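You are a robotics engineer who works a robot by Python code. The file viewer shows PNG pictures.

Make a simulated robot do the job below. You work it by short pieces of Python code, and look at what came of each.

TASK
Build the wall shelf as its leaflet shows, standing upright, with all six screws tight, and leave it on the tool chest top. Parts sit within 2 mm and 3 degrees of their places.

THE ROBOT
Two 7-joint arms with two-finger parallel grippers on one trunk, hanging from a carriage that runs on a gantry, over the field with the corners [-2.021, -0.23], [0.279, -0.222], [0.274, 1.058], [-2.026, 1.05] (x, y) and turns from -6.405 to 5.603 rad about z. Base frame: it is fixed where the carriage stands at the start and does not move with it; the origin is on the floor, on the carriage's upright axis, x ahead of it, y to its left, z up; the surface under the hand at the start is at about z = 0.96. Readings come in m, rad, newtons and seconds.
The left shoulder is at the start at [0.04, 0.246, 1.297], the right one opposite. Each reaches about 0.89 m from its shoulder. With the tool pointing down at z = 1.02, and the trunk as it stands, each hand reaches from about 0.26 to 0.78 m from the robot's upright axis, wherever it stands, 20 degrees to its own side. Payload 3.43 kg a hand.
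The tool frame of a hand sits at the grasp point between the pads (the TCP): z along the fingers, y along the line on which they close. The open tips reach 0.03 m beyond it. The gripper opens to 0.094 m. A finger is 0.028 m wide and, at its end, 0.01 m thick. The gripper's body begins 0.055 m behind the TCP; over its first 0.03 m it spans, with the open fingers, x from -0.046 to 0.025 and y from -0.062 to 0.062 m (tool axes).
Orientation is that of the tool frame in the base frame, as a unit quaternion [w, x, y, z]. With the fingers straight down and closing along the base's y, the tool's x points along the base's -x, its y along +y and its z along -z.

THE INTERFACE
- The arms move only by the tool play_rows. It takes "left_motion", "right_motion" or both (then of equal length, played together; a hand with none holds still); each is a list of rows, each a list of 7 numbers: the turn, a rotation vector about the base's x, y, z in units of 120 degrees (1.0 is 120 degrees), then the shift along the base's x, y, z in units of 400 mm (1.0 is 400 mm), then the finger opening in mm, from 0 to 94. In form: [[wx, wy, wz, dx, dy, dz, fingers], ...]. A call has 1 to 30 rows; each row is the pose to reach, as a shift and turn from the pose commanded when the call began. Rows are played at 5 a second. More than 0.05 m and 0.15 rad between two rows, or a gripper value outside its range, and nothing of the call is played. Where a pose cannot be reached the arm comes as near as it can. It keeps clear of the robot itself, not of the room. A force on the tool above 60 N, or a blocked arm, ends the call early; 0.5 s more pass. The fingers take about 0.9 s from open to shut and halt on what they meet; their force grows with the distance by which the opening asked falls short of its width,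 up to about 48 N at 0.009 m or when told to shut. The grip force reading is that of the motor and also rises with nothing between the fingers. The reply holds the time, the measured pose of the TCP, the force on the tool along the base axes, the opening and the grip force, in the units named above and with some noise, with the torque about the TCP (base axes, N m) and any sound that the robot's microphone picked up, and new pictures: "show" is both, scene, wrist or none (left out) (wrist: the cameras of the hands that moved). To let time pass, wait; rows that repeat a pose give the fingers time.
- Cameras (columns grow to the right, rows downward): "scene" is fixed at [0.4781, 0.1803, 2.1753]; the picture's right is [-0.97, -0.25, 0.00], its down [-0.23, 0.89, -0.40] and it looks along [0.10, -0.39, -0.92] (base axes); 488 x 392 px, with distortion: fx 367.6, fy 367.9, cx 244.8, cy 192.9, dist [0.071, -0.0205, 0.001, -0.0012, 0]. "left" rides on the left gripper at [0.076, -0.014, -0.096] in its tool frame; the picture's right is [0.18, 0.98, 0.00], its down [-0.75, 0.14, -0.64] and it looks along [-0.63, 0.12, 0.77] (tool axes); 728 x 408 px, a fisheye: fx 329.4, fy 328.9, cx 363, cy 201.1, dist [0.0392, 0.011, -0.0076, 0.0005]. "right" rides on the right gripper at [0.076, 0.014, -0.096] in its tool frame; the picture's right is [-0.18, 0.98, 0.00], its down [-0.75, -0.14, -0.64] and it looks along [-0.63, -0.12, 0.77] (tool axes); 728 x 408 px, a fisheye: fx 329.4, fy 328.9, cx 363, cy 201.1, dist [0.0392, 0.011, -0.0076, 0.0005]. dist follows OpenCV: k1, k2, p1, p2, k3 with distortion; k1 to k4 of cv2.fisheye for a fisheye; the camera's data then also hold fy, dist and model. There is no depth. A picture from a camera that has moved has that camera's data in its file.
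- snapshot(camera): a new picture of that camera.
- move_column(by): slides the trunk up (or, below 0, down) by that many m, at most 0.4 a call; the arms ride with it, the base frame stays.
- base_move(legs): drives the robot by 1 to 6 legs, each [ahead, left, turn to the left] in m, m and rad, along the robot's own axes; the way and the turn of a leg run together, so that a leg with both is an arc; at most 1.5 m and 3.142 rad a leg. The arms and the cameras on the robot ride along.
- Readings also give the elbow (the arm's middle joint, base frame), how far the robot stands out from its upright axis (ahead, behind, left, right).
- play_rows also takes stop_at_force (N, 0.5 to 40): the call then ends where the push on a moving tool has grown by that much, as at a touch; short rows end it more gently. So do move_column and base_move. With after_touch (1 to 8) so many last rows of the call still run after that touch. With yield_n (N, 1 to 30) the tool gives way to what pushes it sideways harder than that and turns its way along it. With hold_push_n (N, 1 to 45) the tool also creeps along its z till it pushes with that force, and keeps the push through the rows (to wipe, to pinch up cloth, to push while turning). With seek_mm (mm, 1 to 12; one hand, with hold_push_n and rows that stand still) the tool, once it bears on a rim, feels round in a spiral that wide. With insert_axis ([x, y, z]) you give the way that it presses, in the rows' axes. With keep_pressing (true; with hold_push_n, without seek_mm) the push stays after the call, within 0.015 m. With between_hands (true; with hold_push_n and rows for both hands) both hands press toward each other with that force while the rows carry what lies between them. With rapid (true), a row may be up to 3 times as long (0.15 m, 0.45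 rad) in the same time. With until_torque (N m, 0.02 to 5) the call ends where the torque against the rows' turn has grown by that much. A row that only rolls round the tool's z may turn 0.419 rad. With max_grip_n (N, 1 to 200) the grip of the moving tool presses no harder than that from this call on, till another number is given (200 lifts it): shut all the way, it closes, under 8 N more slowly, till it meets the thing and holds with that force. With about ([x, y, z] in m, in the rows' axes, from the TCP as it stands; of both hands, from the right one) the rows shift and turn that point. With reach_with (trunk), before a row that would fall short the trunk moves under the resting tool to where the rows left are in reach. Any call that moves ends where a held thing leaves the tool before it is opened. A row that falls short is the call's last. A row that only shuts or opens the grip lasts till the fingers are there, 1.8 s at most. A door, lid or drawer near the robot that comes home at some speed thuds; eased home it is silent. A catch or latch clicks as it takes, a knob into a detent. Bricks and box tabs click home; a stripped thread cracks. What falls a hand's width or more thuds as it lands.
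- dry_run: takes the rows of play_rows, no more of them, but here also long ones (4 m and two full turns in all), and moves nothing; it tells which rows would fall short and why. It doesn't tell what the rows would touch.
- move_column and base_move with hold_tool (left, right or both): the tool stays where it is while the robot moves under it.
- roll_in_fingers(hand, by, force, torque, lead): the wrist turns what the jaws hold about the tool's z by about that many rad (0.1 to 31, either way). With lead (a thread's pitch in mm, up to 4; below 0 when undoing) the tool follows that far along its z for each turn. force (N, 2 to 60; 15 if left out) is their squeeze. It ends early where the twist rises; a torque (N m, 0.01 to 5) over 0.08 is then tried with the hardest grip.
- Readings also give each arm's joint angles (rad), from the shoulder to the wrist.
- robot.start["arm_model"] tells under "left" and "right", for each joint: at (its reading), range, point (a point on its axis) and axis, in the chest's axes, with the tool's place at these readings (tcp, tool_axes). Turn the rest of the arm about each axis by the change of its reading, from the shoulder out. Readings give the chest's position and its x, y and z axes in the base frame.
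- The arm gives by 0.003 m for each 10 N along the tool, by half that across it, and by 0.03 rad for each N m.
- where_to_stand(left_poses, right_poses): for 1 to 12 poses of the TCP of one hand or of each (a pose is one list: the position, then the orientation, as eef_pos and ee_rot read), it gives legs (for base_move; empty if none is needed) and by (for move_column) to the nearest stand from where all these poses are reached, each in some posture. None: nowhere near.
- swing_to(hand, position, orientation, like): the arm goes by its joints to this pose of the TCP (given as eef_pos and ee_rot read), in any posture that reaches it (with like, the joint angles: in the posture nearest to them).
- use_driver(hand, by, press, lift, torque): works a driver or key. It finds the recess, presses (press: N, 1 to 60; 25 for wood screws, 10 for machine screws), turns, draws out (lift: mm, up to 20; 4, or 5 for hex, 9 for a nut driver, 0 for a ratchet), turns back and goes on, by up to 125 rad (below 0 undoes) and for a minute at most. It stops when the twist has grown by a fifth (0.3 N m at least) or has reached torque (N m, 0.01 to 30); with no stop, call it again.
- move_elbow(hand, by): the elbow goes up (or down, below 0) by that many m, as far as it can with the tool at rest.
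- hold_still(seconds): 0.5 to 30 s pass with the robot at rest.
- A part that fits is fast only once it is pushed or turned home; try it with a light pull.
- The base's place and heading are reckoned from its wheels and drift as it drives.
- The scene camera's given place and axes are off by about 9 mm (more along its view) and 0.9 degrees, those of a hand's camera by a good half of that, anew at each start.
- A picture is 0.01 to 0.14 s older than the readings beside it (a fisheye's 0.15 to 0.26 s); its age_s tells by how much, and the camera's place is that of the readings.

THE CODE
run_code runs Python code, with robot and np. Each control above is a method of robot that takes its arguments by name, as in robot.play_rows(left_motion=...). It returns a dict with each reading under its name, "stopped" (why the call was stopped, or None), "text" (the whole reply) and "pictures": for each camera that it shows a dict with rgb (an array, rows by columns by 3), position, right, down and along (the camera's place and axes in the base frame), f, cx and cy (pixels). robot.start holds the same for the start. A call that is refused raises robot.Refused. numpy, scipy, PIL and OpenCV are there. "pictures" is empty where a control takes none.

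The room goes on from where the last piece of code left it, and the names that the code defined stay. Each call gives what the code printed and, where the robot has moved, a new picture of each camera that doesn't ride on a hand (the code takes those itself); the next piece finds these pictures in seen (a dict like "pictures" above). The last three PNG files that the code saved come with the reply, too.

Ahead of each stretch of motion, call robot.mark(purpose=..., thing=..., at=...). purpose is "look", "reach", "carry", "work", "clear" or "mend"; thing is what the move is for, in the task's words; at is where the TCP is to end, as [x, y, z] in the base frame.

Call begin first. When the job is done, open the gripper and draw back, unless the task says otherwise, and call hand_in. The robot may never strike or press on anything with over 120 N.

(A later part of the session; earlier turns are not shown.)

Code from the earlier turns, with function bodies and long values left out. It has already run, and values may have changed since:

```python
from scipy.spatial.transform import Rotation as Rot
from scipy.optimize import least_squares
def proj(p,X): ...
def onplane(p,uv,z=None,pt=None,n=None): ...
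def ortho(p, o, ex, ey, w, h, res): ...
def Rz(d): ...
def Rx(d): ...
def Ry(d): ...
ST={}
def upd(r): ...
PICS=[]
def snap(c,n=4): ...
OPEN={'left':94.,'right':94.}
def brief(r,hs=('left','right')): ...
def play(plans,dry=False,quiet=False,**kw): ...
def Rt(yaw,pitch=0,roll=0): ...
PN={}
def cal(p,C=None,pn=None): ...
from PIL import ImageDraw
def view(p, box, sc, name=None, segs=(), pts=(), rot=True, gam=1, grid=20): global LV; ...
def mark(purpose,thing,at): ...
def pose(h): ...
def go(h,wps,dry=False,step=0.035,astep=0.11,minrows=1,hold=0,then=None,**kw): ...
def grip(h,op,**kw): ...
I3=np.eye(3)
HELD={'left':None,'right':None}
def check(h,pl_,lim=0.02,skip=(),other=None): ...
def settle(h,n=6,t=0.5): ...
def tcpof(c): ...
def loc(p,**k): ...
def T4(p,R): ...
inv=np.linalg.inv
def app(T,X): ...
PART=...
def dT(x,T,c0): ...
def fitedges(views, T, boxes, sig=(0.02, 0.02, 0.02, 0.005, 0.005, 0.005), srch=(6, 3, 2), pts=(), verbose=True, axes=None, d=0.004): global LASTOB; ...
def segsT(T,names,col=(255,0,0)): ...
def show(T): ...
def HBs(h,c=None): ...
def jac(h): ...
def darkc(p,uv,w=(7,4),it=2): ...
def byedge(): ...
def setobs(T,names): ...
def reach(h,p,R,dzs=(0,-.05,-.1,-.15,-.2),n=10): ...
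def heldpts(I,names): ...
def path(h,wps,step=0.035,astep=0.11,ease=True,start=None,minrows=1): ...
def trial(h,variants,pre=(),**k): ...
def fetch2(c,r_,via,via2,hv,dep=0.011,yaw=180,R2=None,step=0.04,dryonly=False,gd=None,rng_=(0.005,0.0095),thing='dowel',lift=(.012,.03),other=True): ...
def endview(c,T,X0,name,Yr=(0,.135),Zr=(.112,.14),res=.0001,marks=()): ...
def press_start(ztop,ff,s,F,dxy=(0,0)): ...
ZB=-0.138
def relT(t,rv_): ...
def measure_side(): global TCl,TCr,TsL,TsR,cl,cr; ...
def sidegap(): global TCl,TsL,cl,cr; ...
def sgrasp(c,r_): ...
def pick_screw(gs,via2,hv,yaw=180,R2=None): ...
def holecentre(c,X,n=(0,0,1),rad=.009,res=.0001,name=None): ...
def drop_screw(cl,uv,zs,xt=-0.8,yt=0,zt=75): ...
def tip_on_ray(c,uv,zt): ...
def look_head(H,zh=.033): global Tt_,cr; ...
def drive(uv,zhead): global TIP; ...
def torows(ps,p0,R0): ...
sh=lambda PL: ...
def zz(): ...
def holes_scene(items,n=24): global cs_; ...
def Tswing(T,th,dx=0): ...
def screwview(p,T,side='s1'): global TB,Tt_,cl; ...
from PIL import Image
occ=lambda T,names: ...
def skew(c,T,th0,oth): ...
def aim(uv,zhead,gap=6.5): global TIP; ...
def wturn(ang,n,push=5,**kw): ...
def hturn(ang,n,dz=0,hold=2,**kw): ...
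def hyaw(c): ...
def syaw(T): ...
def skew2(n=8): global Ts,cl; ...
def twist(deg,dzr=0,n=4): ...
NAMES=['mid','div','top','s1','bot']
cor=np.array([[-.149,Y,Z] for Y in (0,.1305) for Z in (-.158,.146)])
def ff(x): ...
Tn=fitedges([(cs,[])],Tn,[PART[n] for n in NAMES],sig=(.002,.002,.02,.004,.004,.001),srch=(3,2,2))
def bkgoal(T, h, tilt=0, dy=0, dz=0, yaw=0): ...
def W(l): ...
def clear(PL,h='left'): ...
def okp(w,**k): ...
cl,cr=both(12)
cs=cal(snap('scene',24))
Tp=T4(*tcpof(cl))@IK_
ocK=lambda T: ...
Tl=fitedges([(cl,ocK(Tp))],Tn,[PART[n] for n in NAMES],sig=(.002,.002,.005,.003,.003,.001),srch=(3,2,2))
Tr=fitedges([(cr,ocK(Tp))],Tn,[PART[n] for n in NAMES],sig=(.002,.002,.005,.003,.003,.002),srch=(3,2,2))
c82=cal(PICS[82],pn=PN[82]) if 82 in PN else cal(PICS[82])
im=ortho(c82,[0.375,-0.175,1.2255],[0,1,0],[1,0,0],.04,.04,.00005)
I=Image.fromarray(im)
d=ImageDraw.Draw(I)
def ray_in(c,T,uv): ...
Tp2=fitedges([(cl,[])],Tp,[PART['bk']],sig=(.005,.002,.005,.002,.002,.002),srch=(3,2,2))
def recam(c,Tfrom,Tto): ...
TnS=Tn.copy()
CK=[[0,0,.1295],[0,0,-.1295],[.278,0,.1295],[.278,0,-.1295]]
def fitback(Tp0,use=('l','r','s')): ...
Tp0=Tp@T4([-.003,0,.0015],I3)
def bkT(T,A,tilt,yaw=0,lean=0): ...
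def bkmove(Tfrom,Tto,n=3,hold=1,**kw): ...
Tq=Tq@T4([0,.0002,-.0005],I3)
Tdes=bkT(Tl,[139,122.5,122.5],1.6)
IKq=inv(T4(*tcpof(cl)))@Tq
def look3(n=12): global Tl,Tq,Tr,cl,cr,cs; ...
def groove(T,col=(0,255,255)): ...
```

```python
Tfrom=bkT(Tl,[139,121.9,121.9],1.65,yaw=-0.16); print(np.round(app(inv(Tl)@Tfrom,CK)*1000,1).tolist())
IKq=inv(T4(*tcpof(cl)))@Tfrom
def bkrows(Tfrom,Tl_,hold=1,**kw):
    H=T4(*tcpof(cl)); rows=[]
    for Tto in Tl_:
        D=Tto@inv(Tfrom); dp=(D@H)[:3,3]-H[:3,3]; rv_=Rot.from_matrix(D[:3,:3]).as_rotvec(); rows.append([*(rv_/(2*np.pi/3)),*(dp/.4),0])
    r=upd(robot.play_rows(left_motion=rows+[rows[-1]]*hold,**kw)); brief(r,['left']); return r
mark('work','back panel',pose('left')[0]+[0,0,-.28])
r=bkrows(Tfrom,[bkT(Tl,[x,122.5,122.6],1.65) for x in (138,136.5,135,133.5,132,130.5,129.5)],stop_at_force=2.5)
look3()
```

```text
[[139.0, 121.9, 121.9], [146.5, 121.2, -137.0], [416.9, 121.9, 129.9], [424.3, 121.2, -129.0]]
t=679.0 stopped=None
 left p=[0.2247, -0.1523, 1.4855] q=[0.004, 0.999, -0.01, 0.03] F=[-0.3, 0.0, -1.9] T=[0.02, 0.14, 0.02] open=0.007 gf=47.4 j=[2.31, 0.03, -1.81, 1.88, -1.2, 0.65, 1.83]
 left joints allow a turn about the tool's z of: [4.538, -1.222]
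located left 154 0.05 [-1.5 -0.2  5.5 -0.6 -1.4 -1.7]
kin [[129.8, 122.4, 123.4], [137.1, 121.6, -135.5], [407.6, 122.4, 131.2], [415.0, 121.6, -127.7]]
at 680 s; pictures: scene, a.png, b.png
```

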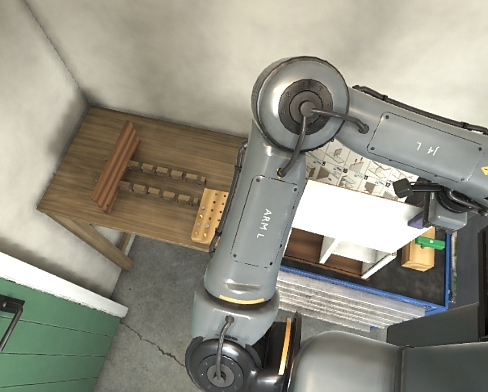

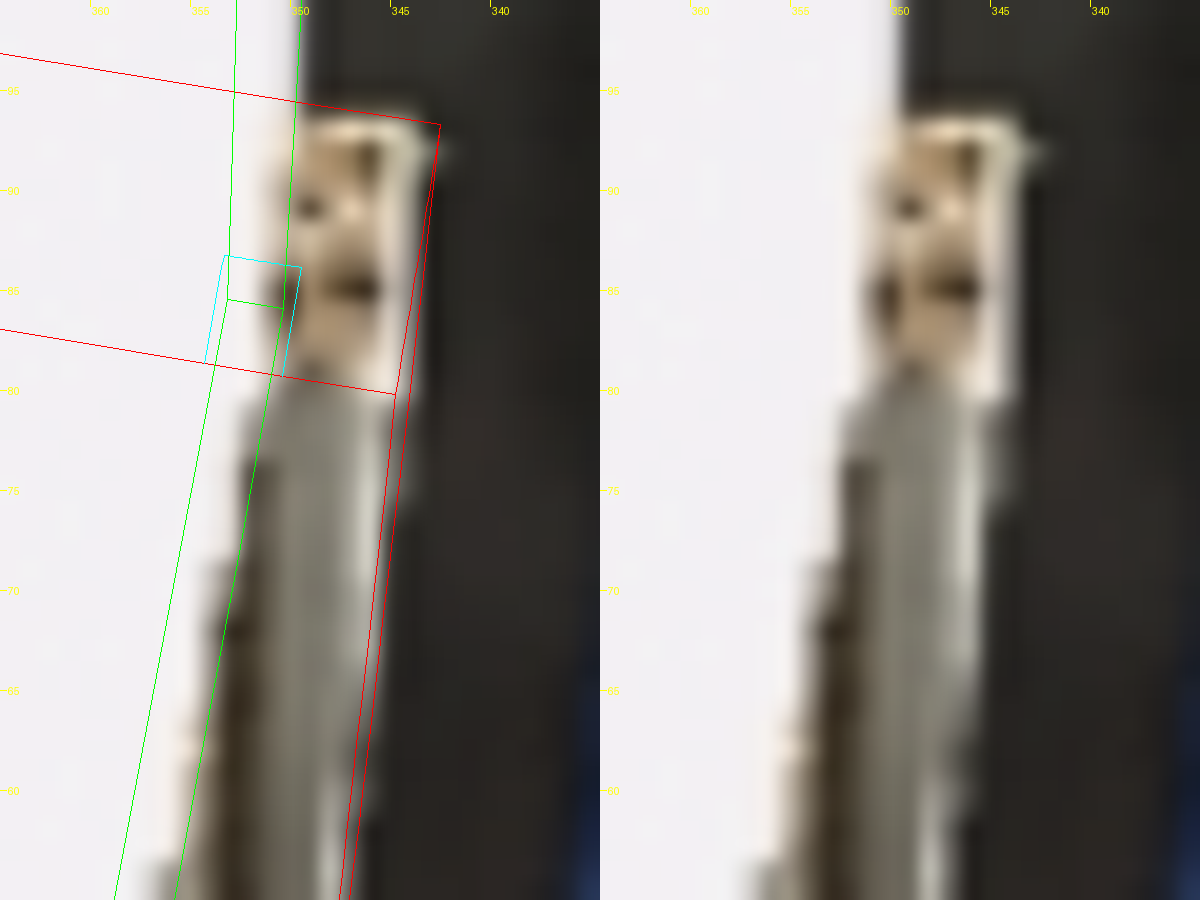

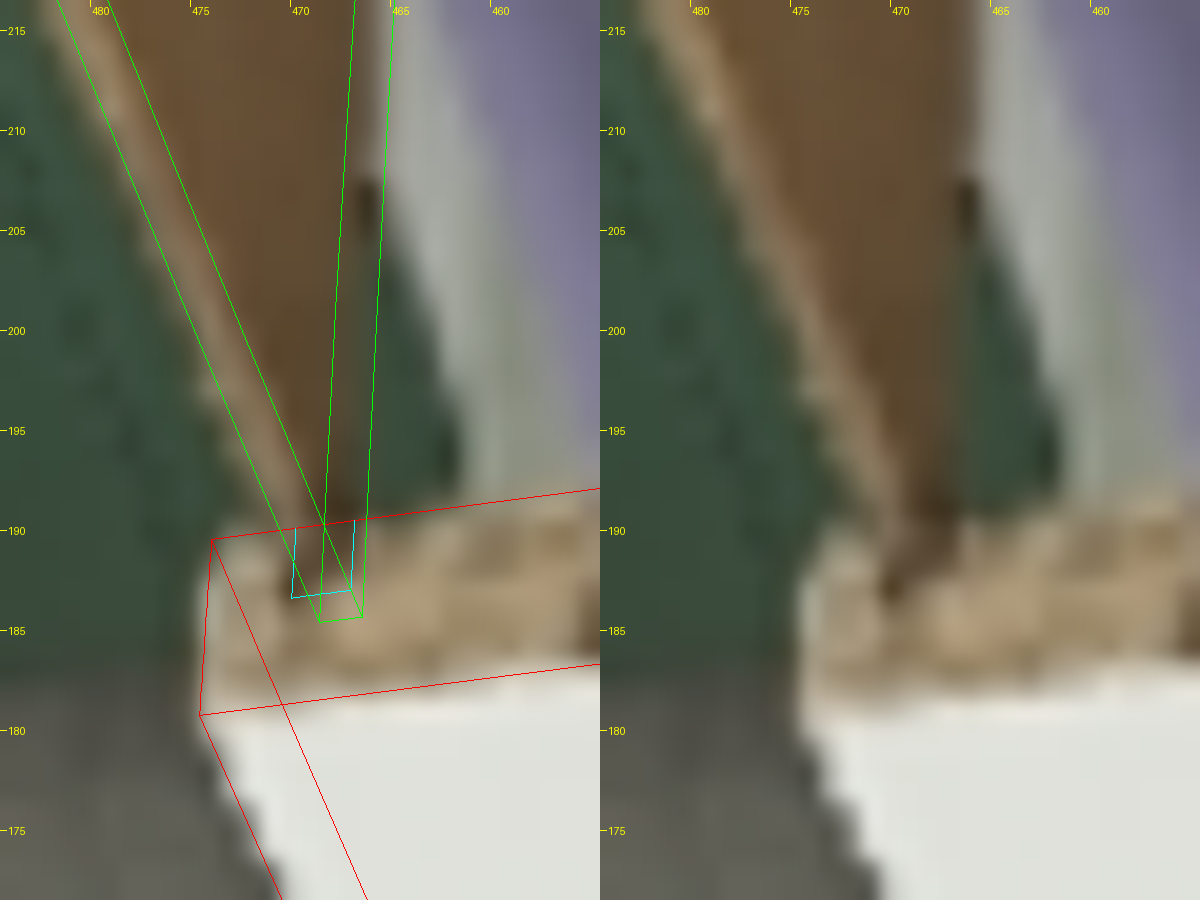

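```python
r=bkrows(Tq,[bkT(Tl,[x,122.5,123.2],t) for x,t in ((129.5,1.5),(129,1.25),(128.5,1.0),(128,.75),(127.5,.5),(127,.25),(126,0.05),(124.5,0),(123,0))],hold=2,stop_at_force=2.0)
look3(); Tq2=fitback(Tq)
view(recam(cs,TnS,Tl),(270,150,420,290),7,'c.png',gam=1.5,rot=False,segs=segsT(Tl,['top','bot'])+segsT(Tq2,['bk'],(0,255,0)))
```

```text
t=681.4 stopped=stopped in row 7 (left hand): the force on the tool changed by as much as was asked; the commanded pose now lies on the row's line, as far along as the tool got
 left p=[0.2304, -0.152, 1.4844] q=[0.006, 1.0, -0.007, 0.026] F=[1.2, 0.7, -0.4] T=[0.04, -0.24, 0.05] open=0.007 gf=48.3 j=[2.31, 0.05, -1.81, 1.9, -1.19, 0.64, 1.85]
 left joints allow a turn about the tool's z of: [5.236, -1.222]
 stopped in row 7 (left hand): the force on the tool changed by as much as was asked; the commanded pose now lies on the row's line, as far along as the tool got
located left 160 0.04 [-3.  -1.2  3.8 -0.8 -1.4 -1.7]
kin [[128.3, 122.8, 120.3], [133.0, 123.9, -138.6], [406.2, 122.3, 125.3], [410.9, 123.4, -133.6]]
delta (mrad,mm) [-1.1  0.7 -2.3 -0.3 -0.4 -1.3] sd [0.43 1.45 1.72 0.12 0.21 0.72] [(59, 0.25), (15, 0.31), (254, 0.12)]
   left {3: (25, -0.1), 9: (21, 0.11), 10: (7, 0.56), 11: (6, 0.07)}
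   right {1: (7, 0.15), 3: (8, 0.43)}
   scene {0: (46, 0.0), 2: (45, 0.14), 3: (36, -0.01), 9: (63, 0.05), 10: (32, -1.31), 11: (32, 0.1)}
('l', 'r', 's') [[127.1, 122.6, 120.7], [131.6, 123.1, -138.3], [405.1, 122.4, 125.5], [409.5, 122.9, -133.5]]
at 682 s; pictures: scene, a.png, b.png, c.png
```

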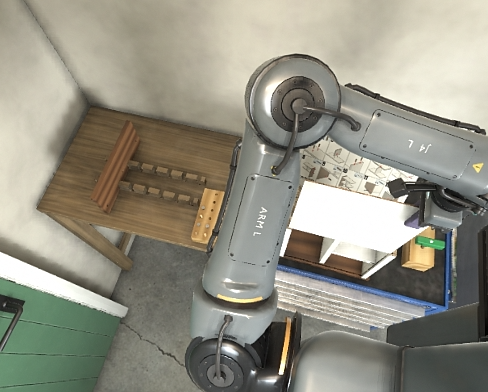

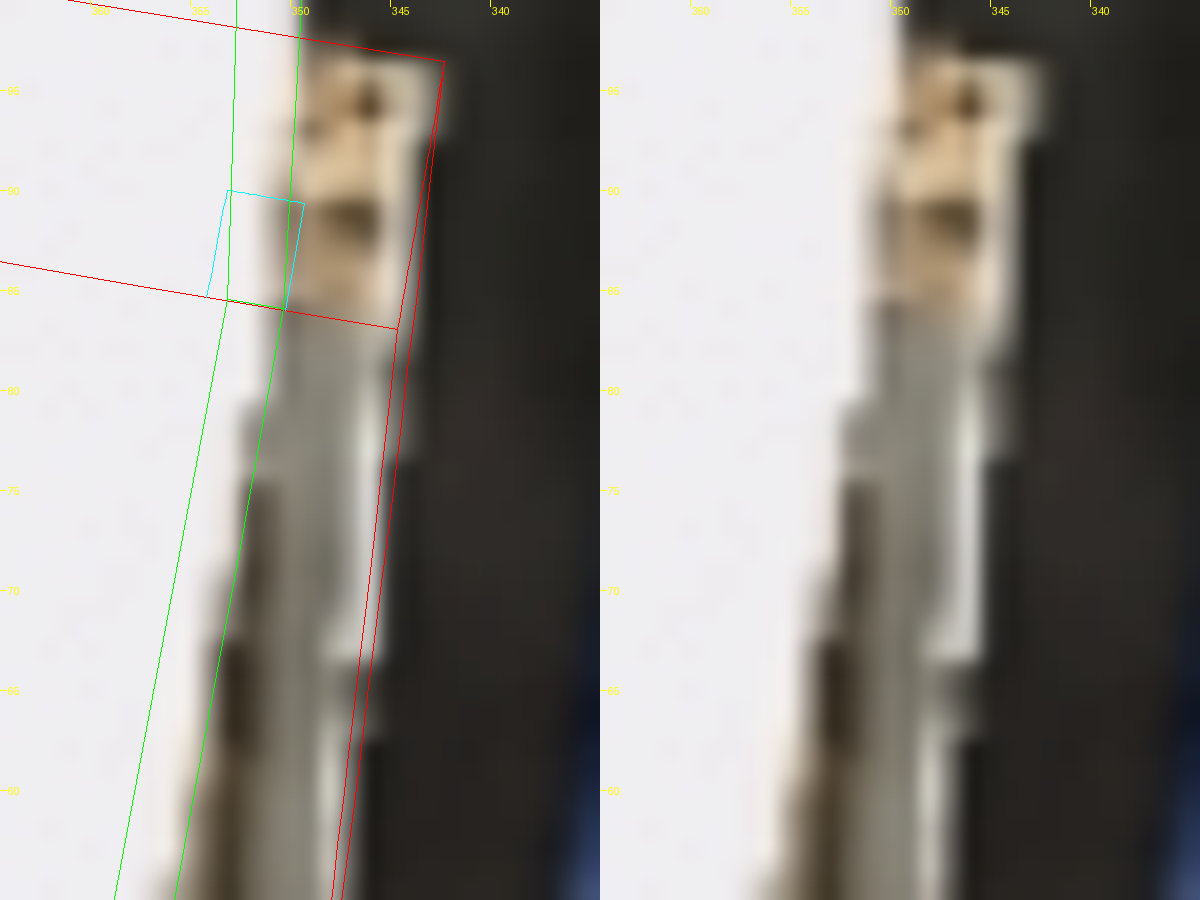

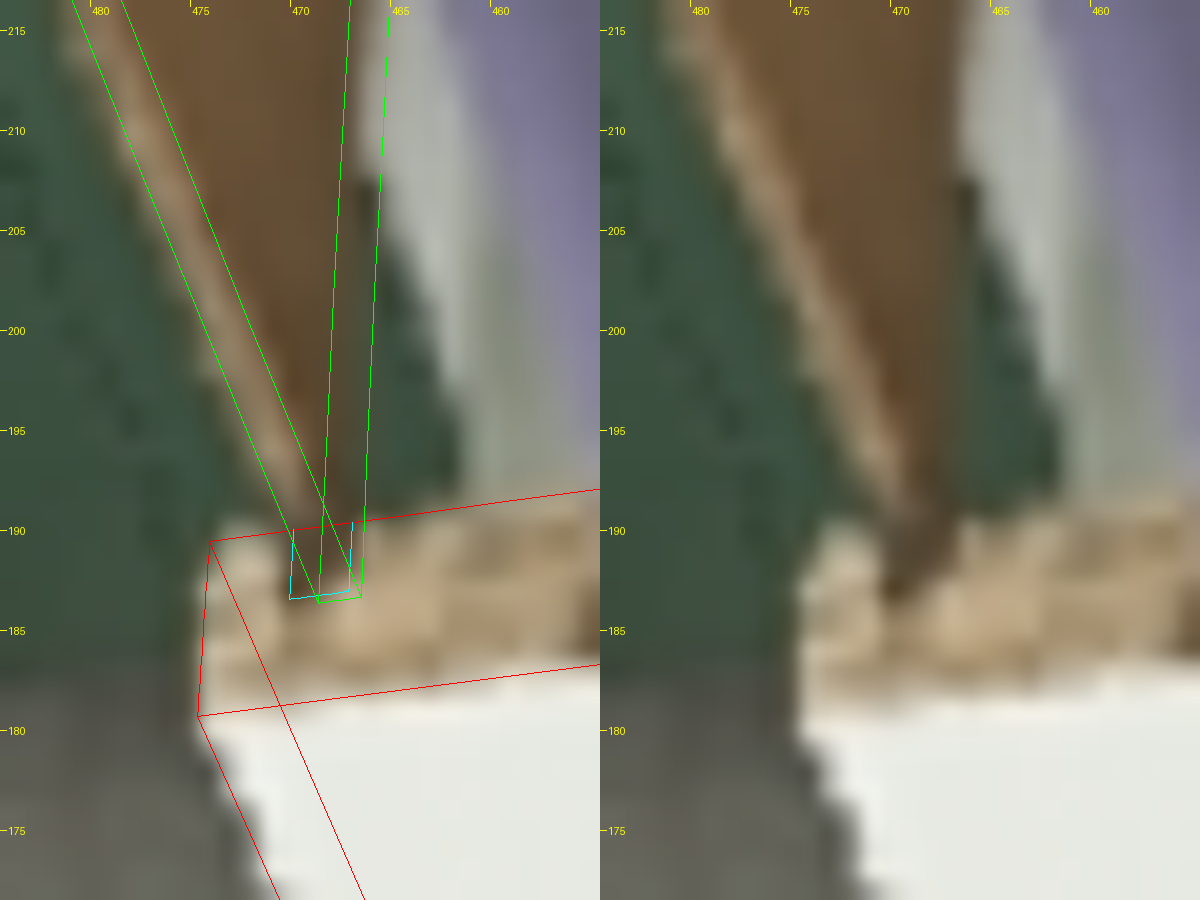

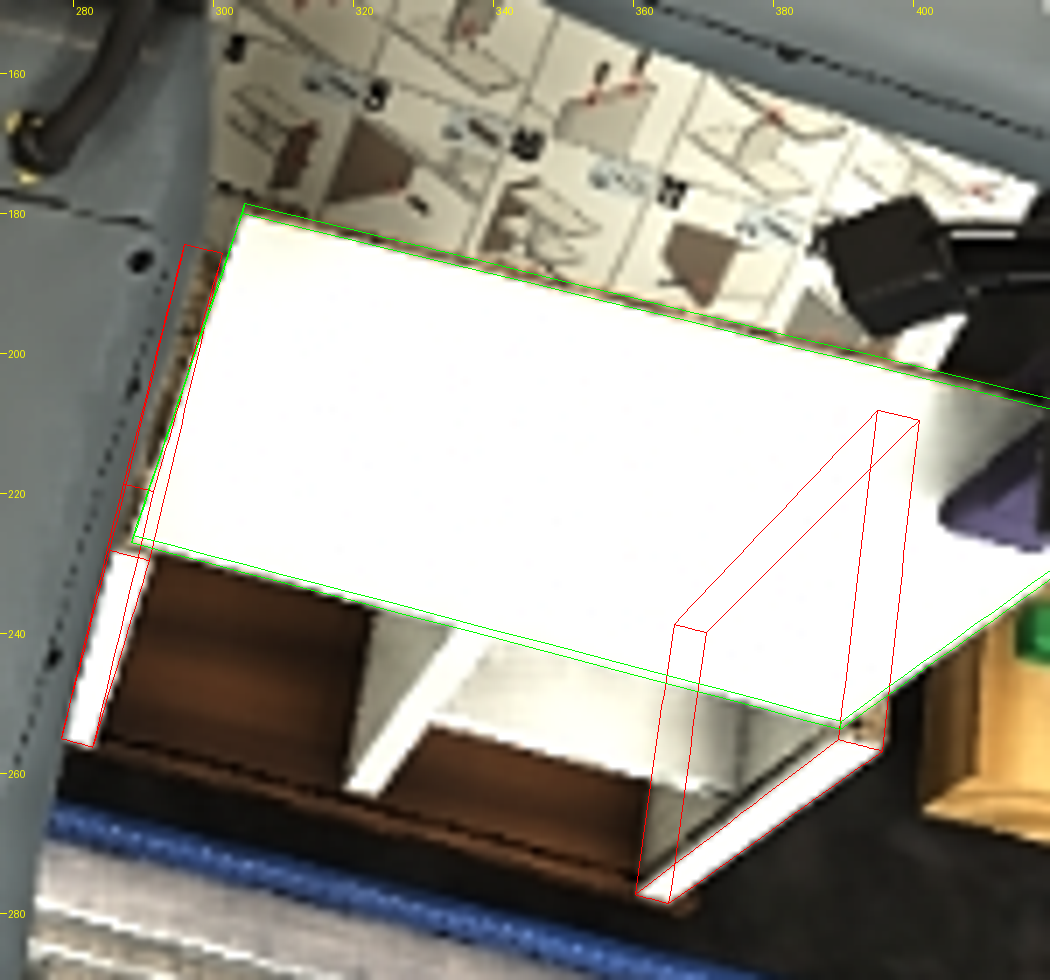

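```python
def bkrel(steps,hold=1,**kw):
    # steps: (dX,dY,dZ of corner A, extra dY of corner B, extra dX of corner B) in mm, from the present pose
    A=app(Tq,CK[0])[0]; L=[]
    for dX,dY,dZ,bY,bX in steps:
        R=Tl[:3,:3]@Rx(np.degrees(bY/259))@Ry(-np.degrees(bX/259))@Tl[:3,:3].T
        L.append(T4(A-R@A+Tl[:3,:3]@np.array([dX,dY,dZ])/1000,R)@Tq)
    return bkrows(Tq,L,hold,**kw)
def kin():
    global cl,Tq
    cl=loc(snap('left',6)); Tq=T4(*tcpof(cl))@IKq; print('kin',np.round(app(inv(Tl)@Tq,CK)*1000,1).tolist())
r=bkrel([(0,-.2*f,3.2*min(1,2*f),-2.0*f,0) for f in np.linspace(0,1,7)[1:]],hold=2); kin()
```

```text
t=683.6 stopped=None
 left p=[0.2276, -0.153, 1.4834] q=[0.003, 1.0, -0.008, 0.025] F=[0.6, -0.7, 0.4] T=[0.04, -0.27, 0.15] open=0.007 gf=48.2 j=[2.31, 0.04, -1.81, 1.89, -1.19, 0.64, 1.84]
 left_mean force: [-0.58, 0.09, 0.62]
 right_mean force: [0.13, 0.35, -3.48]
 left joints allow a turn about the tool's z of: [5.061, -1.222]
located left 153 0.05 [-1.1 -1.6  3.5 -0.4 -2.7 -0.8]
kin [[128.4, 122.9, 123.5], [132.9, 122.8, -135.5], [406.3, 122.1, 128.3], [410.8, 122.1, -130.7]]
at 684 s; pictures: scene
```

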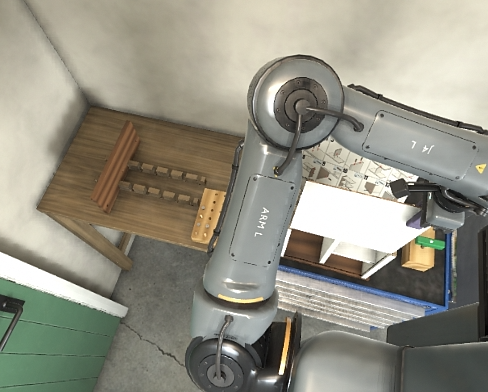

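```python
r=bkrel([(0,0,.8*min(1,2*f),-1.6*f,0) for f in np.linspace(0,1,6)[1:]],hold=2); kin()
```

```text
t=685.1 stopped=None
 left p=[0.2273, -0.1517, 1.4829] q=[0.004, 1.0, -0.011, 0.023] F=[1.6, 1.1, -2.2] T=[0.1, -0.2, 0.17] open=0.007 gf=47.9 j=[2.3, 0.04, -1.81, 1.89, -1.18, 0.64, 1.84]
 left_mean force: [1.95, 0.65, -2.56]
 right_mean force: [-0.19, 0.43, -3.44]
 left joints allow a turn about the tool's z of: [5.061, -1.222]
located left 150 0.05 [-1.1 -1.1  3.9  0.3 -1.4 -1.2]
kin [[127.6, 122.9, 125.4], [130.8, 121.1, -133.6], [405.6, 122.3, 128.9], [408.8, 120.5, -130.1]]
at 685 s; pictures: scene
```

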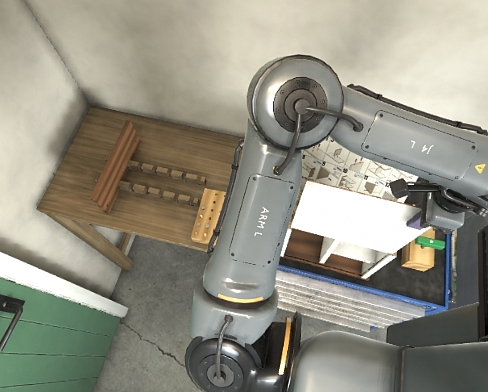

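```python
r=bkrel([(-1.5,-.1,-1.3,.6,0),(-4,-.2,-2.6,1.2,0),(-8,-.3,-3.6,1.6,0)]+[(-x,-.3,-3.6,1.6,0) for x in (13,18,23,28,33,38,42)],hold=2,stop_at_force=7); kin()
```

```text
t=688.0 stopped=None
 left p=[0.2299, -0.1535, 1.441] q=[0.004, 1.0, -0.009, 0.02] F=[0.2, 0.2, -1.4] T=[0.15, 0.16, 0.1] open=0.007 gf=47.8 j=[2.22, 0.04, -1.84, 1.93, -1.15, 0.53, 1.87]
 left_mean force: [0.14, 0.07, -1.92]
 right_mean force: [0.12, 0.05, -2.81]
 left joints allow a turn about the tool's z of: [4.538, -1.047]
located left 156 0.04 [-3.7 -0.9  5.3 -1.3 -1.4 -0.3]
kin [[86.8, 122.0, 124.8], [88.1, 121.6, -134.2], [364.8, 122.3, 126.2], [366.1, 121.9, -132.8]]
at 688 s; pictures: scene
```

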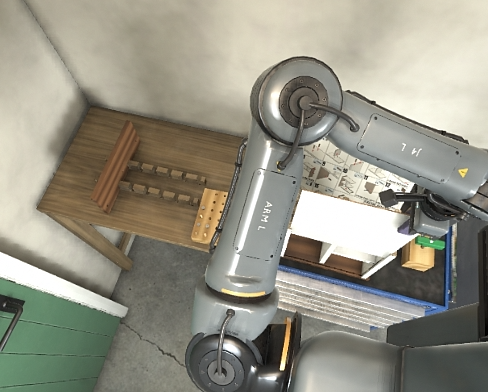

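```python
fs=np.linspace(0,1,22)[1:]
r=bkrel([(-208*f,.35*min(1,4*f),-.7*min(1,4*f),.3*min(1,4*f),-1.3*min(1,4*f)) for f in fs],hold=2,stop_at_force=7); kin()
cl=loc(snap('left',8))
view(cl,(150,0,620,300),3,'a.png',gam=.9,segs=segsT(Tl,['top','s1'])+segsT(Tq,['bk'],(0,255,0)),grid=20)
```

```text
t=697.1 stopped=None
 left p=[0.232, -0.1541, 1.233] q=[0.003, 1.0, -0.01, 0.017] F=[-1.6, -2.5, -1.5] T=[0.26, 0.3, 0.06] open=0.007 gf=48.1 j=[1.84, -0.11, -2.15, 1.83, -0.96, 0.12, 1.86]
 left_mean force: [-1.73, -2.52, -0.89]
 right_mean force: [0.44, -0.19, -3.25]
 left joints allow a turn about the tool's z of: [2.793, -1.222]
located left 120 0.06 [-0.6 -2.4  4.4 -0.4 -2.7 -0.9]
kin [[-120.9, 122.5, 123.5], [-120.5, 122.3, -135.5], [157.1, 121.2, 124.0], [157.5, 121.0, -135.0]]
located left 120 0.06 [-0.6 -2.4  4.4 -0.4 -2.7 -0.9]
at 697 s; pictures: scene, a.png
```

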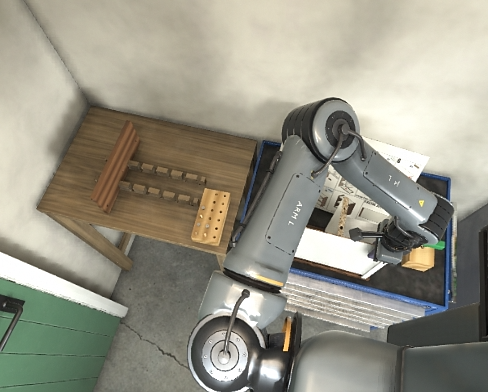

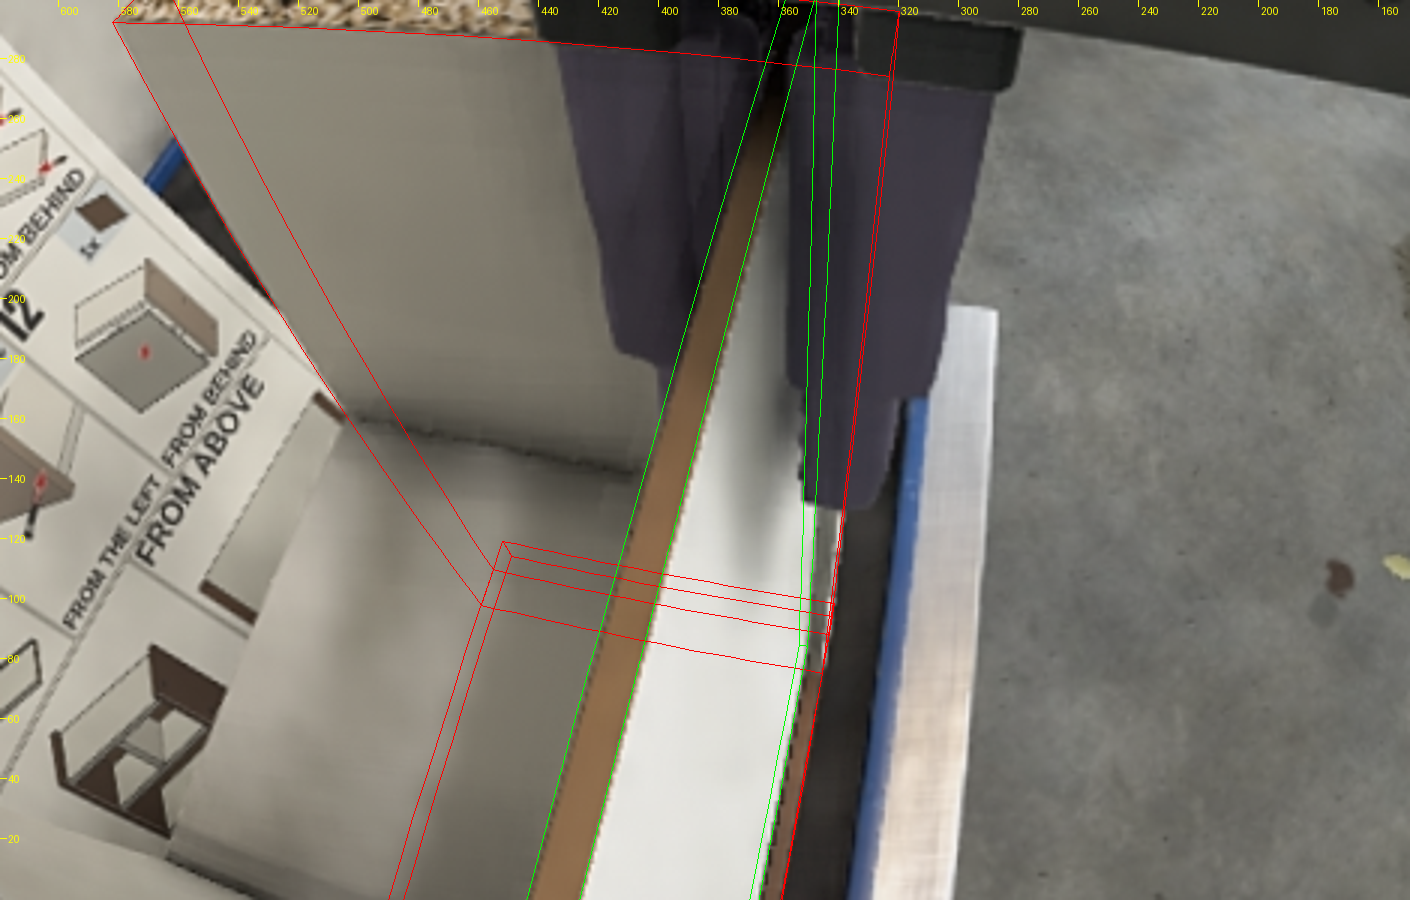

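```python
rows=[[.45/120*min(1,2*f+.3),.22/120*min(1,2*f+.3),.08/120,-.3/400,-.4/400,-23*f/400,0] for f in np.linspace(0,1,11)[1:]]
r=upd(robot.play_rows(left_motion=rows,stop_at_force=8)); brief(r,['left']); r=upd(robot.hold_still(seconds=.5)); brief(r,['left']); kin()
```

```text
t=699.3 stopped=None
 left p=[0.2309, -0.1544, 1.2128] q=[0.002, 1.0, -0.008, 0.018] F=[-2.7, -1.3, 6.0] T=[0.04, -0.93, 0.02] open=0.007 gf=47.9 j=[1.79, -0.12, -2.18, 1.79, -0.94, 0.09, 1.85]
 left joints allow a turn about the tool's z of: [5.061, -1.222]
t=699.8 stopped=None
 left p=[0.2308, -0.1544, 1.2128] q=[0.002, 1.0, -0.008, 0.018] F=[0.8, -2.3, 5.3] T=[0.21, -0.02, 0.05] open=0.007 gf=48.1 j=[1.79, -0.12, -2.18, 1.79, -0.94, 0.09, 1.85]
 left_mean force: [-0.18, -1.6, 5.25]
 right_mean force: [0.03, 0.0, -3.4]
located left 110 0.06 [ 0.6 -3.   3.9 -1.2 -1.4  0. ]
kin [[-141.5, 123.2, 123.3], [-140.8, 123.2, -135.7], [136.5, 120.9, 124.0], [137.2, 120.9, -135.0]]
at 700 s; pictures: scene
```

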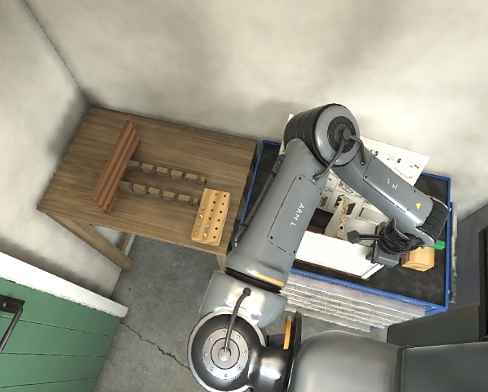

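```python
PART['back']=((-.140,.121,-.1355),(.138,.124,.1235)); NAMES=['mid','div','top','s1','bot','back']
Tn=Tl.copy(); setobs(Tn,NAMES); HELD['left']=None
yw=np.degrees(np.arctan2(-Tn[1,2],-Tn[0,2])); print('yaw',yw)
p0,R0=pose('left'); off=p0-tcpof(cl)[0]; print(off)
gM=app(Tn,[.134-.030,.067,-.0075])[0]+[0,.001,.0015]; RM=Rt(90+yw); print(gM)
OPEN['left']=22
wps=[(p0+[0,0,.045],R0,22),(p0+[.008,-.004,.078],R0,26),(gM+[-.03,.02,.095],Rt(125),38),(gM+[0,0,.072],RM,38),(gM+[0,0,.04],RM,38),(gM,RM,36)]
PL=path('left',wps,step=.028,astep=.13); check('left',PL); OPEN['left']=0
IM=inv(T4(gM,RM))@T4(Tn[:3,3]+[0,.001,.0015],Tn[:3,:3])
Tg=T4([0.269,-0.1495,1.107],Rz(180)@Ry(-90)); Hg=Tg@inv(IM); print(Hg[:3,3])
HELD['left']=heldpts(IM,NAMES); setobs(Tn,[])
def spinpath(p0,R0,p1,ang,lift=.032,ymid=-.172,n=27):
    w=np.ones(n); w[0]=.35; w[1]=.7; w[-2]=.7; w[-1]=.3; fs=np.cumsum(w)/w.sum(); P=[(p0+[0,0,z],R0,0) for z in (.008,.019,.029)]
    for f in fs:
        b=min(1,np.sin(np.pi*f)*1.9); p=p0+f*(p1-p0); p[1]+=b*(ymid-p[1]); p[2]=p0[2]+lift; P.append((p,Rz(ang*f)@R0,0))
    return P
SP=spinpath(gM,RM,Hg[:3,3],-180-yw); check('left',SP,lim=.03)
d=play({'left':PL+SP},dry=True)
HELD['left']=None; setobs(Tn,NAMES)
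```

```text
yaw -0.6304253162917134
[0.0009 0.0016 0.0002]
[ 0.3269 -0.2115  1.2118]
rows 19 close: {('tip', 'top'): (0.0168, 0), ('tip', 'A_back'): (0.0081, 0), ('fing', 'top'): (0.0164, 0), ('fing', 'A_back'): (0.0081, 0), ('tip', 'mid'): (0.0105, 18), ('fing', 'mid'): (0.0105, 18)}
[ 0.2615 -0.2165  1.211 ]
rows 30 close: {('held', 'mat'): (0.0084, 0), ('held', 'rimF'): (0.0198, 0), ('held', 'leaflet'): (0.0185, 20)}
dry(49 rows): every row is in reach
at 700 s; pictures: scene
```

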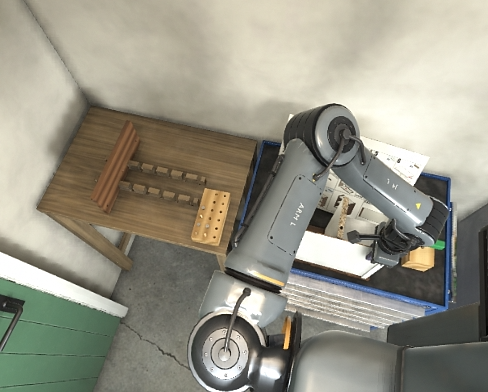

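```python
mark('clear','back panel',p0+[0,0,.078])
grip('left',22)
mark('reach','middle shelf',gM)
r=play({'left':PL[:-3]})
cl=loc(settle('left',8))
Tl=fitedges([(cl,[])],Tn,[PART[n] for n in NAMES],sig=(.002,.002,.005,.003,.003,.002),srch=(3,2,2)); show(Tl)
print(app(Tl,[.134-.030,.067,-.0075])[0]-tcpof(cl)[0]+pose('left')[0],gM)
view(cl,(0,0,728,408),2,'a.png',gam=.9,segs=segsT(Tl,['mid','top','bot','back']))
```

```text
t=701.0 stopped=None
 left p=[0.2311, -0.1541, 1.2129] q=[0.001, 1.0, -0.009, 0.017] F=[0.1, 0.3, 0.2] T=[-0.02, -0.03, 0.01] open=0.0219 gf=0.1 j=[1.79, -0.12, -2.18, 1.79, -0.94, 0.09, 1.85]
 left_mean force: [-0.25, -0.45, -0.56]
 right_mean force: [0.1, -0.02, -2.96]
 left joints allow a turn about the tool's z of: [5.061, -1.222]
t=705.3 stopped=None
 left p=[0.3242, -0.2101, 1.2763] q=[0.002, -0.704, 0.71, 0.002] F=[-0.1, -0.6, 0.1] T=[0.01, -0.03, -0.02] open=0.038 gf=0.3 j=[1.99, 0.17, -2.25, 1.93, -0.88, 0.2, 0.1]
 left joints allow a turn about the tool's z of: [3.142, -2.967]
no leaflet 0
delta (mrad,mm) [  1.8 -10.4 -11.7   0.8   2.2  -0.6] sd [0.61 0.63 0.68 0.06 0.08 0.06] [(453, 0.54)]
[ 0.3184 -0.2773  1.1057] rotvec deg [ -1.03 -90.51  -1.02]
[ 0.3265 -0.2104  1.2097] [ 0.3269 -0.2115  1.2118]
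at 706 s; pictures: scene, a.png
```

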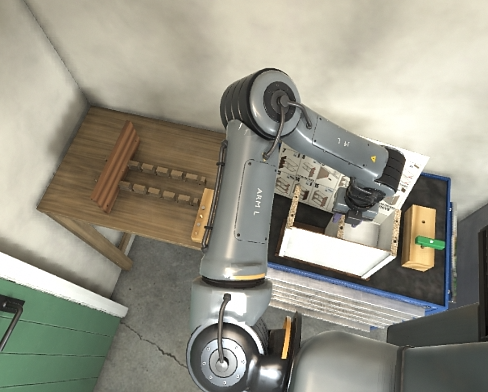

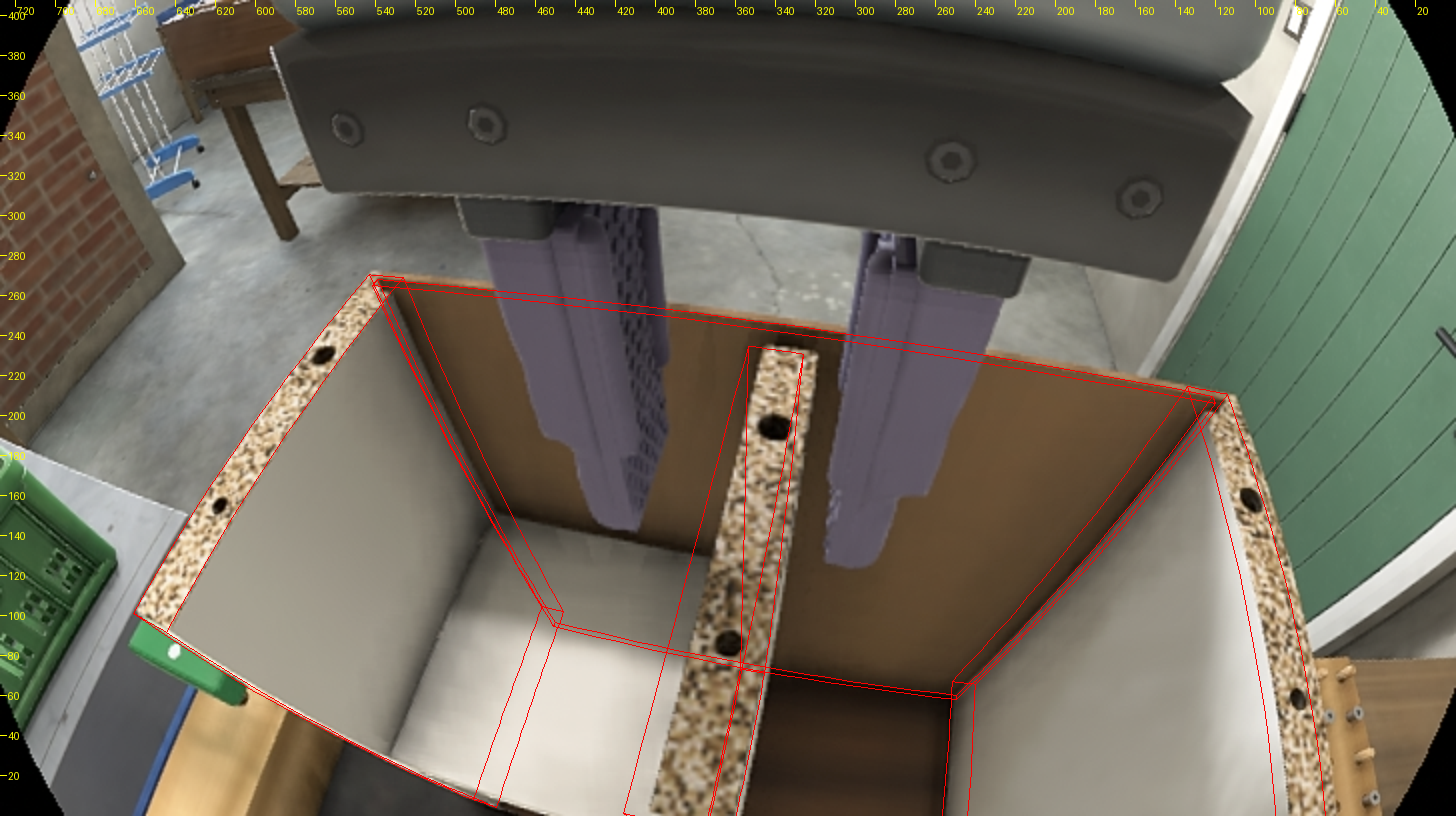

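```python
raw={'topD':(727-323/2,407-355/2),'topS':(727-220/2,407-506/2),'midD':(727-774/2,407-427/2),'midS':(727-728/2,407-643/2),'botD':(727-1250/2,407-500/2),'botS':(727-1298/2,407-699/2)}
UV={k:darkc(cl,np.array(u),w=(7,7) if k in('midD','midS') else (5,5),it=3) for k,u in raw.items()}
for z in (1.238,1.2405,1.243):
    print(z,{k:np.round(app(inv(Tn),onplane(cl,u[None],z=z))[0][1:]*1000,1).tolist() for k,u in UV.items()})
ims=[view(cl,(u[0]-12,u[1]-12,u[0]+12,u[1]+12),10,None,pts=[u],grid=0) for u in UV.values()]
Wd=Image.new('RGB',(1440,240)); [Wd.paste(m,(240*k,0)) for k,m in enumerate(ims)]; Wd.save('a.png')
```

```text
1.238 {'topD': [96.1, 126.6], 'topS': [39.9, 127.0], 'midD': [94.8, -10.9], 'midS': [38.7, -10.4], 'botD': [93.9, -143.3], 'botS': [38.0, -143.3]}
1.2405 {'topD': [94.0, 123.7], 'topS': [39.0, 124.1], 'midD': [92.7, -11.1], 'midS': [37.8, -10.5], 'botD': [91.9, -140.8], 'botS': [37.1, -140.8]}
1.243 {'topD': [92.0, 120.8], 'topS': [38.1, 121.2], 'midD': [90.7, -11.2], 'midS': [36.9, -10.7], 'botD': [89.9, -138.3], 'botS': [36.2, -138.3]}
at 706 s; pictures: a.png
```

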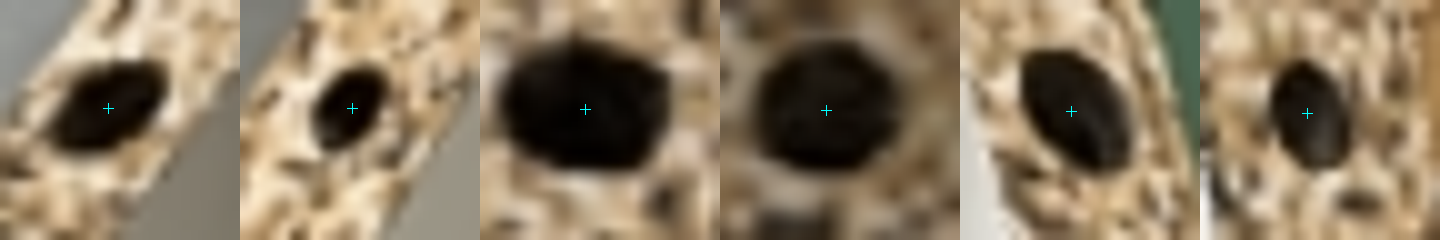

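```python
HM={'topD':(.0905,.126),'topS':(.035,.126),'midD':(.0905,-.0075),'midS':(.035,-.0075),'botD':(.0905,ZB),'botS':(.035,ZB)}
def fh(x):
    T=dT(x,Tn,app(Tn,[.134,.06,0])[0]); return np.concatenate([proj(cl,app(T,[.134,*HM[k]]))[0]-u for k,u in UV.items()]+[x/np.array([.01,.01,.03,.01,.01,.01])])
o=least_squares(fh,np.zeros(6),x_scale=.001); Th=dT(o.x,Tn,app(Tn,[.134,.06,0])[0]); print(np.round(o.x*1000,1),np.round(o.fun[:12],2)); show(Th)
yw=np.degrees(np.arctan2(-Th[1,2],-Th[0,2])); gM=app(Th,[.134,.067,-.0075])[0]-tcpof(cl)[0]+pose('left')[0]+[0,0,-.030]; RM=Rt(90+yw); print(gM,yw)
r=go('left',[(gM+[0,0,.04],RM,36),(gM,RM,32)],step=.022,hold=1,then=0)
p0,R0=pose('left')
IM=inv(T4(gM,RM))@T4(gM-Rz(yw)@Ry(-90)@np.array([.104,.067,-.0075]),Rz(yw)@Ry(-90))
Hg=Tg@inv(IM); HELD['left']=heldpts(IM,NAMES); setobs(Tn,[])
SP=spinpath(p0,R0,np.r_[Hg[:2,3],p0[2]],-180-yw,ymid=-.165); check('left',SP,lim=.03); d=play({'left':SP},dry=True)
```

```text
[-3.8  3.7 -4.7  3.3  2.6  0.4] [-0.67  0.27  0.27 -0.62  0.32  0.66 -0.12 -0.11  0.16  0.15 -0.03 -0.37]
[ 0.321  -0.2775  1.107 ] rotvec deg [ -0.97 -89.71  -0.44]
[ 0.3302 -0.2098  1.2106] -0.8976471302207345
t=707.5 stopped=None
 left p=[0.3292, -0.2107, 1.21] q=[-0.002, -0.701, 0.713, 0.0] F=[-2.1, 0.4, -0.2] T=[0.01, -0.02, 0.01] open=0.0192 gf=48.4 j=[1.81, 0.17, -2.26, 1.85, -0.88, 0.05, 0.02]
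 left_mean force: [-0.2, 0.11, 0.06]
 right_mean force: [0.07, 0.29, -3.55]
 left joints allow a turn about the tool's z of: [3.142, -3.142]
rows 30 close: {('held', 'mat'): (0.0067, 0), ('held', 'rimF'): (0.0172, 0), ('held', 'leaflet'): (0.0247, 20)}
dry(30 rows): every row is in reach
at 708 s; pictures: scene
```

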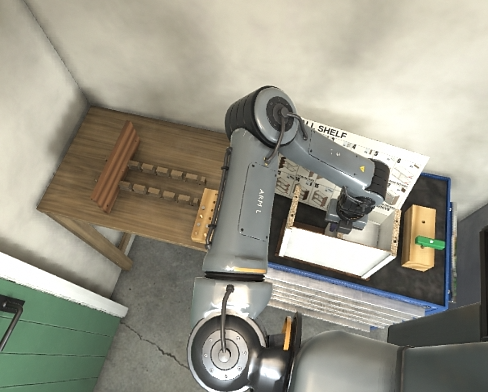

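```python
SP=spinpath(p0,R0,np.r_[Hg[:2,3],p0[2]],-180-yw,lift=.035,ymid=-.165)
mark('carry','shelf',Hg[:3,3])
r=play({'left':SP[:2]+[(p0+[0,0,.029],R0,0),(p0+[0,0,.035],R0,0)]})
if not r['stopped'] and r['left_force'][2]<-14 and r['left_eef_pos'][2]>p0[2]+.024:
    r=play({'left':SP[3:]})
    cl=loc(settle('left',8)); print(ST['left_force'],ST['left_ft_torque'],ST['left_opening'])
    Tc=T4(*tcpof(cl))@IM
    Tc=fitedges([(cl,[])],Tc,[PART[n] for n in NAMES],sig=(.01,.01,.02,.003,.003,.003),srch=(4,2,2)); show(Tc)
    print(np.round(app(Tc,cor),4))
    view(cl,(0,0,728,408),2,'a.png',gam=.8,segs=segsT(Tc,NAMES))
```

```text
t=709.5 stopped=None
 left p=[0.3284, -0.2107, 1.2462] q=[-0.001, -0.7, 0.714, -0.002] F=[0.1, 0.9, -17.6] T=[-0.05, -0.15, 0.0] open=0.0189 gf=47.9 j=[1.87, 0.19, -2.22, 1.89, -0.93, 0.1, 0.04]
 left joints allow a turn about the tool's z of: [3.142, -3.142]
t=715.4 stopped=None
 left p=[0.2609, -0.2165, 1.2475] q=[0.0, 0.706, 0.708, 0.007] F=[0.9, 1.1, -17.2] T=[0.03, 0.14, -0.04] open=0.0189 gf=48.1 j=[2.01, -0.12, -2.39, 1.76, -0.66, 0.3, -2.88]
 left joints allow a turn about the tool's z of: [0.175, -6.109]
no leaflet 0
[-1.1, 0.9, -18.0] [0.01, 0.17, -0.02] 0.0189
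delta (mrad,mm) [-1.4  2.5  4.5 -0.  -0.1  1.2] sd [0.54 0.32 0.74 0.05 0.07 0.05] [(406, 0.53)]
[ 0.2713 -0.148   1.1437] rotvec deg [-126.67    0.23 -127.34]
[[ 0.1141 -0.1474  0.9939]
 [ 0.4181 -0.1466  0.9955]
 [ 0.1145 -0.2779  0.993 ]
 [ 0.4185 -0.277   0.9946]]
at 716 s; pictures: scene, a.png
```

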